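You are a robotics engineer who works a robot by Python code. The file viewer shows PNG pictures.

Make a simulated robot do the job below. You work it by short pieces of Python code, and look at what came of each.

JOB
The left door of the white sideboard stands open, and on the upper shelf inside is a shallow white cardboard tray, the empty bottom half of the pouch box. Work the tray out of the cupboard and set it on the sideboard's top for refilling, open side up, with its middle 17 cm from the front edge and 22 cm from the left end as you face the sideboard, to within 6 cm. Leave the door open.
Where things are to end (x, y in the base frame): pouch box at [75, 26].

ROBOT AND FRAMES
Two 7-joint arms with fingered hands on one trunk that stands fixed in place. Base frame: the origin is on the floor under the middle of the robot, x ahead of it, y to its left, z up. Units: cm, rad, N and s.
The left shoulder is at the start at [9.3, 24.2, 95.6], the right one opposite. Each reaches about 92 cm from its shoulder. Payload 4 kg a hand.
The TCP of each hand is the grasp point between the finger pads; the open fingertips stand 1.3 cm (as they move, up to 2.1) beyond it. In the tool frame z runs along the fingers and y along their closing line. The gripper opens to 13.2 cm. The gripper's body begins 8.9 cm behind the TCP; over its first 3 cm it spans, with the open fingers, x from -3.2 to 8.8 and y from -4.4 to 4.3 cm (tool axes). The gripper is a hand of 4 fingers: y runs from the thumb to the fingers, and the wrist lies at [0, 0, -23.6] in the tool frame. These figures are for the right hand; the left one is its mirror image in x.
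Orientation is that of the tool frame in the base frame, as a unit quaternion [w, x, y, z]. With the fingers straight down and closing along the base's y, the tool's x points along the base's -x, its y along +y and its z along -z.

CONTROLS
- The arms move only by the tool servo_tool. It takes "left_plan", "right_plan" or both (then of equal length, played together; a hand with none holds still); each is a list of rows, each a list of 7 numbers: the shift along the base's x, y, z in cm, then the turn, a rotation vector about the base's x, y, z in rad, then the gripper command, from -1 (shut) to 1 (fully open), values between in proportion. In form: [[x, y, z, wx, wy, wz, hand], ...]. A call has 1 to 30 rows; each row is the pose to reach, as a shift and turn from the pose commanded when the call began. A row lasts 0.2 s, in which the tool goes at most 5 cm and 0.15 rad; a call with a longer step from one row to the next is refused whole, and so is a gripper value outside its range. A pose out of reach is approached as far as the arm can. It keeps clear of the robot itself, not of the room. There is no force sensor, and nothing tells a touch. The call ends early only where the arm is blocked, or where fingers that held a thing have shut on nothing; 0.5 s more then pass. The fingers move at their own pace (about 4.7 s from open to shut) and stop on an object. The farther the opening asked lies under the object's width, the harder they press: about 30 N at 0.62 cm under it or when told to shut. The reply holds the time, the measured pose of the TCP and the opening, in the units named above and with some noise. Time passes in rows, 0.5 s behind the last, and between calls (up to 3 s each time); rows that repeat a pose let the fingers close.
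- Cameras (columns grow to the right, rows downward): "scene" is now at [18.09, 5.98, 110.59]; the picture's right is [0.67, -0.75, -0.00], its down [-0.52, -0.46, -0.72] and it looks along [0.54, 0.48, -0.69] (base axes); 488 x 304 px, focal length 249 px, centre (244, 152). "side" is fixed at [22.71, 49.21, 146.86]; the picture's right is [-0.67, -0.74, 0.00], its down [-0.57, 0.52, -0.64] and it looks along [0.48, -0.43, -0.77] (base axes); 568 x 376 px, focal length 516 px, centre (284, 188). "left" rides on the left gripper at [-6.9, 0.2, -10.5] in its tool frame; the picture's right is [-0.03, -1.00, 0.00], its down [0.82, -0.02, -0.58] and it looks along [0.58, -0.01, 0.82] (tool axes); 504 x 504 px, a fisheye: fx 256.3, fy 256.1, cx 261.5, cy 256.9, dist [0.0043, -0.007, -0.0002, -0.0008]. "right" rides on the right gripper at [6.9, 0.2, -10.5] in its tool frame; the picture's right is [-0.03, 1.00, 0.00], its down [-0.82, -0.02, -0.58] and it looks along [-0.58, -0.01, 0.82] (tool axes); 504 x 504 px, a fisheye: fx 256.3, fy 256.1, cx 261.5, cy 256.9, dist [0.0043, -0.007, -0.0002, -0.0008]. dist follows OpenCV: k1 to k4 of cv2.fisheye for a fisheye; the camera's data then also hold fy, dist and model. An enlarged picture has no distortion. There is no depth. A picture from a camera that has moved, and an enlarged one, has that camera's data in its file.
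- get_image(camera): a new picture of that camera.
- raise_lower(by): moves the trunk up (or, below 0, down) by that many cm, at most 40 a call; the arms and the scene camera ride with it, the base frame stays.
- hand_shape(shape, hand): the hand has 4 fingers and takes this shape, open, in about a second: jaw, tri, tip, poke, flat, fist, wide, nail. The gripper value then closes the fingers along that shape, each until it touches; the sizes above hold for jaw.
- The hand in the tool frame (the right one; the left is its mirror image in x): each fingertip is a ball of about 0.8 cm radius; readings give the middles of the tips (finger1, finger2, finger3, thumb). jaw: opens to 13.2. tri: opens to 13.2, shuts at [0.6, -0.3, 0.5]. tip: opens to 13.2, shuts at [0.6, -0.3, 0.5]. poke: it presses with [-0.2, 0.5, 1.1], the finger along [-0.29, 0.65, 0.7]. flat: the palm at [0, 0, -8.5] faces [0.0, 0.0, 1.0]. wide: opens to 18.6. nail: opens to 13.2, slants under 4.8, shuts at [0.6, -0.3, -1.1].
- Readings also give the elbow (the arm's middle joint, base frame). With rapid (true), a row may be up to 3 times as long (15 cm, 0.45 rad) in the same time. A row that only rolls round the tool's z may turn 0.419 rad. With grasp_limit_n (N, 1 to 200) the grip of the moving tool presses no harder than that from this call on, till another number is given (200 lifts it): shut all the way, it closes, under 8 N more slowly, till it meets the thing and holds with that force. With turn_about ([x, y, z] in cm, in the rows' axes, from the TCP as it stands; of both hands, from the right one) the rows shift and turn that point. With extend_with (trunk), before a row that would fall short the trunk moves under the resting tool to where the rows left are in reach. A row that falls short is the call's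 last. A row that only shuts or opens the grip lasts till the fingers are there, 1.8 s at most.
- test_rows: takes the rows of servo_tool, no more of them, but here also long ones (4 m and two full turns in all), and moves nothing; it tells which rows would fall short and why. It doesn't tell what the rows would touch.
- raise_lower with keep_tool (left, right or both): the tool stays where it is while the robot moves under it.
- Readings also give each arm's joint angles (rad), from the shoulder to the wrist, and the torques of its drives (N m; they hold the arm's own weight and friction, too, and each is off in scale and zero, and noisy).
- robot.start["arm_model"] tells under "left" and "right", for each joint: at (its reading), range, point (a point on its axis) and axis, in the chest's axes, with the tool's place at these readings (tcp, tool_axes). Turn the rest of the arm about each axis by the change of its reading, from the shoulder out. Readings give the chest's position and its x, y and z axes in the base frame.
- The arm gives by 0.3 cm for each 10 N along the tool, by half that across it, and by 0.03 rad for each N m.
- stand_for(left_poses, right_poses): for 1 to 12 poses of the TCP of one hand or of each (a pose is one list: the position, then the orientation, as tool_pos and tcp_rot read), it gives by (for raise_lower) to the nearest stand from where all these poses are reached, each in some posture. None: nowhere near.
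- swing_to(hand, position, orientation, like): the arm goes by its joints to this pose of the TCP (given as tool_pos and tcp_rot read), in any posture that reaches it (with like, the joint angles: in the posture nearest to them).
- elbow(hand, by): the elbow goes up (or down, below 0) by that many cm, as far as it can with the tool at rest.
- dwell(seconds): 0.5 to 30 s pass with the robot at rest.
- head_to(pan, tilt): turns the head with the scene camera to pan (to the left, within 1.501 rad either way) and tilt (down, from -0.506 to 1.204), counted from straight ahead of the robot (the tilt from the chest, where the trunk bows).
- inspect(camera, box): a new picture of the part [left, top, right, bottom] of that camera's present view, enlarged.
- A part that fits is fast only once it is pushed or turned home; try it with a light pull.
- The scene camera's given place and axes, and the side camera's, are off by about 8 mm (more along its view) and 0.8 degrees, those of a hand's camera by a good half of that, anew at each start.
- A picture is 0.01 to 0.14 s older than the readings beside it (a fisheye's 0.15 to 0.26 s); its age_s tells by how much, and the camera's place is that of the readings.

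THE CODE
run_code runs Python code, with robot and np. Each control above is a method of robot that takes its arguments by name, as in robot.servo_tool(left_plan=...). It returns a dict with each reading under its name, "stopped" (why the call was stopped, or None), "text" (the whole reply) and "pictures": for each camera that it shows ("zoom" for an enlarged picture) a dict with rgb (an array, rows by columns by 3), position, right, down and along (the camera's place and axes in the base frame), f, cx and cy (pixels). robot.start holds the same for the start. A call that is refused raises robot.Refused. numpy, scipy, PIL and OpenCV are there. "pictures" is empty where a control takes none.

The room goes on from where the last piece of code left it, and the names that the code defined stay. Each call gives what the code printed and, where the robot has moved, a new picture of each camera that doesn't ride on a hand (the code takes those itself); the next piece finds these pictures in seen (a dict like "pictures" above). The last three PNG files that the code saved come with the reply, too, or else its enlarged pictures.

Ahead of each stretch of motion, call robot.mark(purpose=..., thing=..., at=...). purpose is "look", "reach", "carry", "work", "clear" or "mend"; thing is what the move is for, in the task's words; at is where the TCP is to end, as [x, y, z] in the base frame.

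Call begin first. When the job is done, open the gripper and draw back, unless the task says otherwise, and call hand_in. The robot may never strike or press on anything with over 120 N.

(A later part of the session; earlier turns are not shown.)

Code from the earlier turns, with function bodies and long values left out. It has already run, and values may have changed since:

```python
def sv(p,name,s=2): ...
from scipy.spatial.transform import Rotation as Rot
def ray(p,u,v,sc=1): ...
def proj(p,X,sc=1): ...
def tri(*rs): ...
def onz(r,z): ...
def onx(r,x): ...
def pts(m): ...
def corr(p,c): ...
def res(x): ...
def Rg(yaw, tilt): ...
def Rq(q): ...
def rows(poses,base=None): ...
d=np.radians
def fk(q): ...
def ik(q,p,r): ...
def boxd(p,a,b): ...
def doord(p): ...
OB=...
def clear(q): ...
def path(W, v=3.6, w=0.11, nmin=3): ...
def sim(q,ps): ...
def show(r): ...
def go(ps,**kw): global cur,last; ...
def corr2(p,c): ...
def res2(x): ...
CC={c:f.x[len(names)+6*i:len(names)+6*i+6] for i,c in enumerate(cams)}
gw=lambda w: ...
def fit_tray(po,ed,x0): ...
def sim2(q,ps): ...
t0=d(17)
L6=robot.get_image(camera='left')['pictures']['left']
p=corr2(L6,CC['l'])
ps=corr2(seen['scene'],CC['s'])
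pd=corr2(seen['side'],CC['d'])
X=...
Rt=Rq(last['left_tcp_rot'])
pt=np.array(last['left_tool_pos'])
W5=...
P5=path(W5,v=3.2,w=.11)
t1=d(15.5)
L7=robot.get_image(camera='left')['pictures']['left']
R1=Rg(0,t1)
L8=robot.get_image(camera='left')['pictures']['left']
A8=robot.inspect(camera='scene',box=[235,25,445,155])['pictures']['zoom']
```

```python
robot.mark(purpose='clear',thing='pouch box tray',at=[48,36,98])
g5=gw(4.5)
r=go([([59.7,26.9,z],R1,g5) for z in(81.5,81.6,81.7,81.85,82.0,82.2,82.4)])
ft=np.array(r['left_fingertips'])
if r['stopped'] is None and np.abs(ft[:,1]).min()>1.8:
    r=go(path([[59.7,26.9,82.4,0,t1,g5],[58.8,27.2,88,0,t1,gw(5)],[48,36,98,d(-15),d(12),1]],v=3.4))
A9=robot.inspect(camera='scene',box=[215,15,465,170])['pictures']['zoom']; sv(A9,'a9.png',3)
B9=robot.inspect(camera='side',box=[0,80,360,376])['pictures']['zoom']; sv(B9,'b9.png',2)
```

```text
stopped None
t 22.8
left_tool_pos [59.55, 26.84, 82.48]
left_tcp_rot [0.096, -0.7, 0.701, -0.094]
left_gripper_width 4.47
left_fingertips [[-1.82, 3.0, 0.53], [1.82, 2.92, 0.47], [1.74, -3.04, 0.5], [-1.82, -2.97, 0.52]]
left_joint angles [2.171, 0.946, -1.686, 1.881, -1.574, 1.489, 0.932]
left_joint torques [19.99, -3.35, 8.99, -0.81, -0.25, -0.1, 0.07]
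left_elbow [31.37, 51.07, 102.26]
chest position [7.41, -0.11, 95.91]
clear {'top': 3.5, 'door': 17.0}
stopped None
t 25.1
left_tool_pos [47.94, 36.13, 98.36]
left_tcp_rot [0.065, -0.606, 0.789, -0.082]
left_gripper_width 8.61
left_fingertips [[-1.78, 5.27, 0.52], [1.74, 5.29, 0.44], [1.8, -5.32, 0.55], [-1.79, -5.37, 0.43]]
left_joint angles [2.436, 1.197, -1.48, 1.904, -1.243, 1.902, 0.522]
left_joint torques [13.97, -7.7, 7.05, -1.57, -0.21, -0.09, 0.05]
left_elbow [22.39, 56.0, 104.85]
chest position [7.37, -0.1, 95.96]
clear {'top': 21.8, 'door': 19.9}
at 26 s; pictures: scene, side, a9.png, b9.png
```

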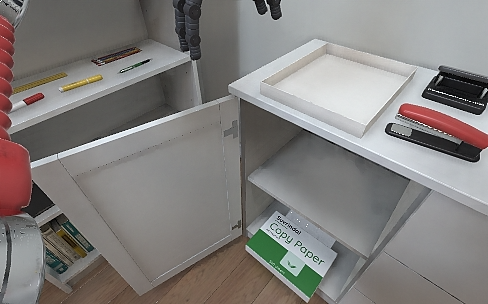

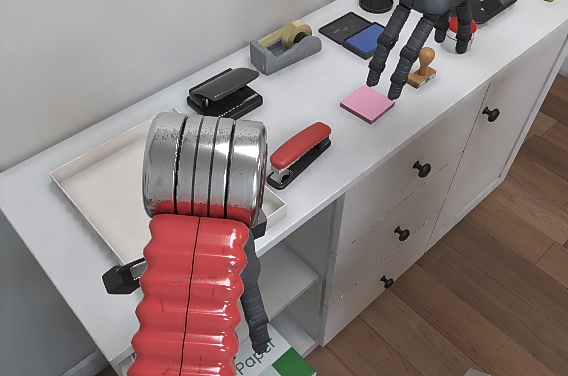

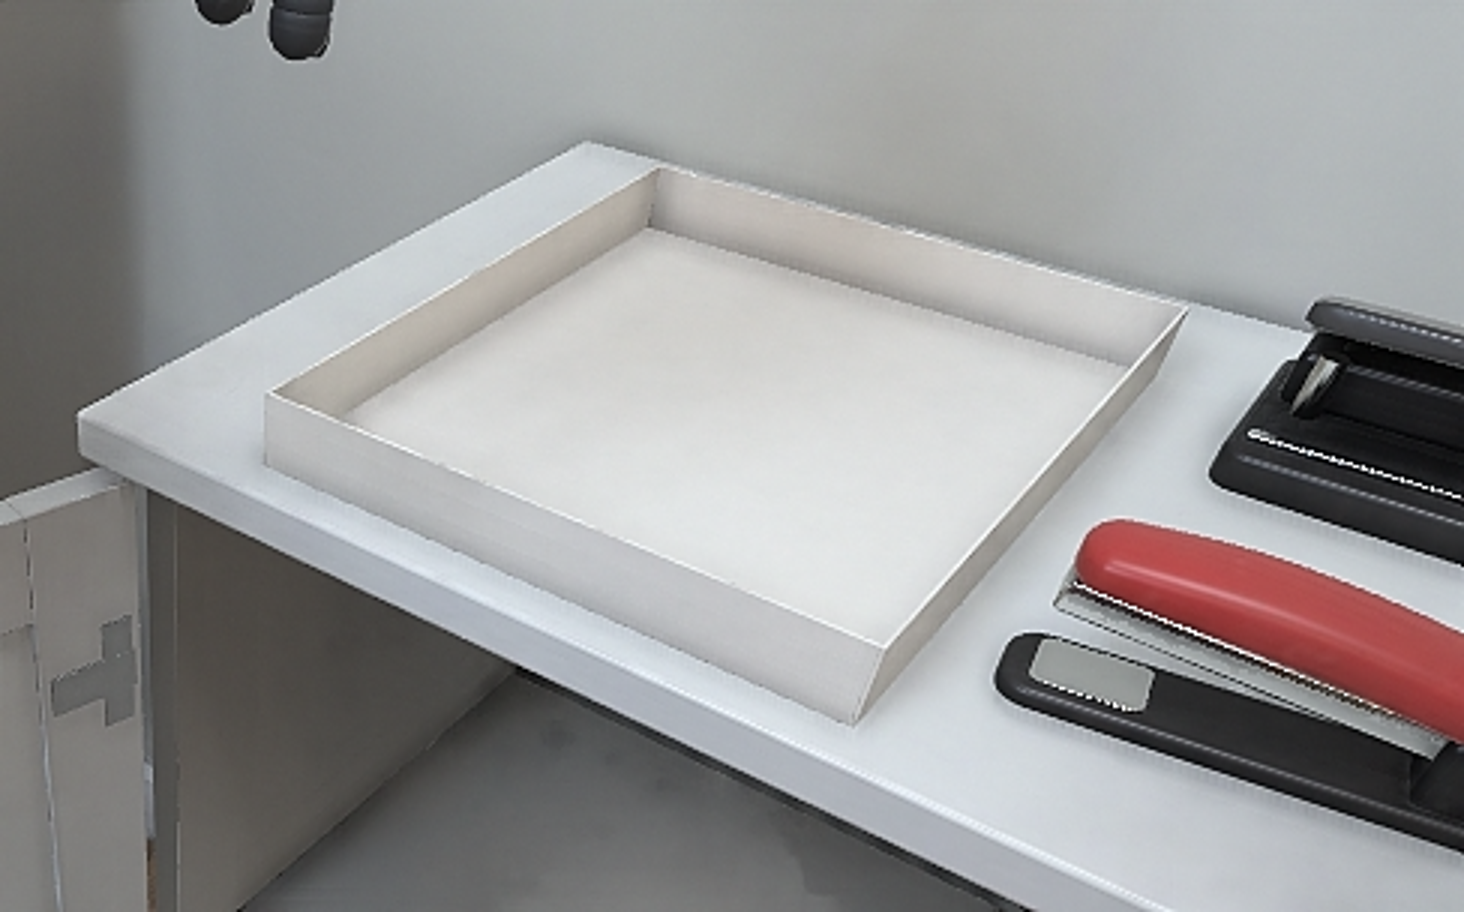

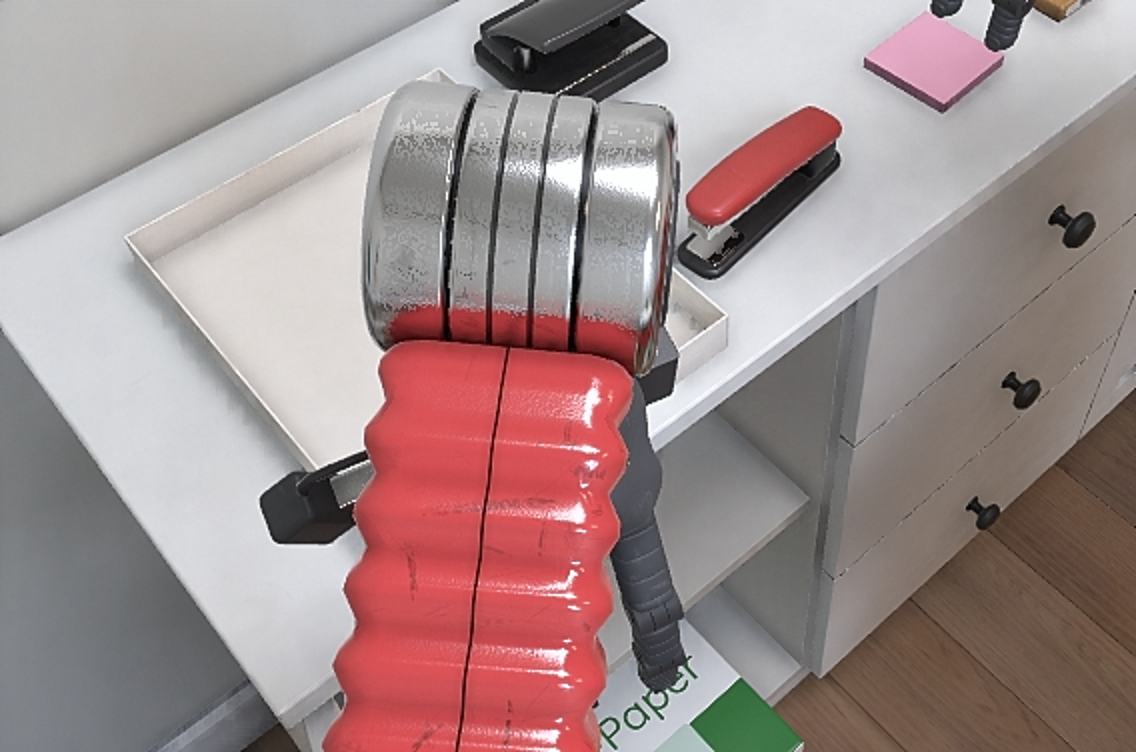

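```python
p=corr2(A9,CC['s'])
c=np.mean([onz(ray(p,u,v,3),83.3) for u,v in[(268,393),(658,168),(1188,308),(884,648)]],axis=0); k=onz(ray(p,79,414,3),80)
print('middle',c,'corner',k,'from front',c[0]-k[0],'from left',k[1]-c[1])
```

```text
middle [74.7075 26.6975 83.3   ] corner [57.78 47.52 80.  ] from front 16.927499999999995 from left 20.822500000000005
at 26 s; pictures: none, as the robot has not moved
```

Request:
hand_in()

```text
Handed in.
```

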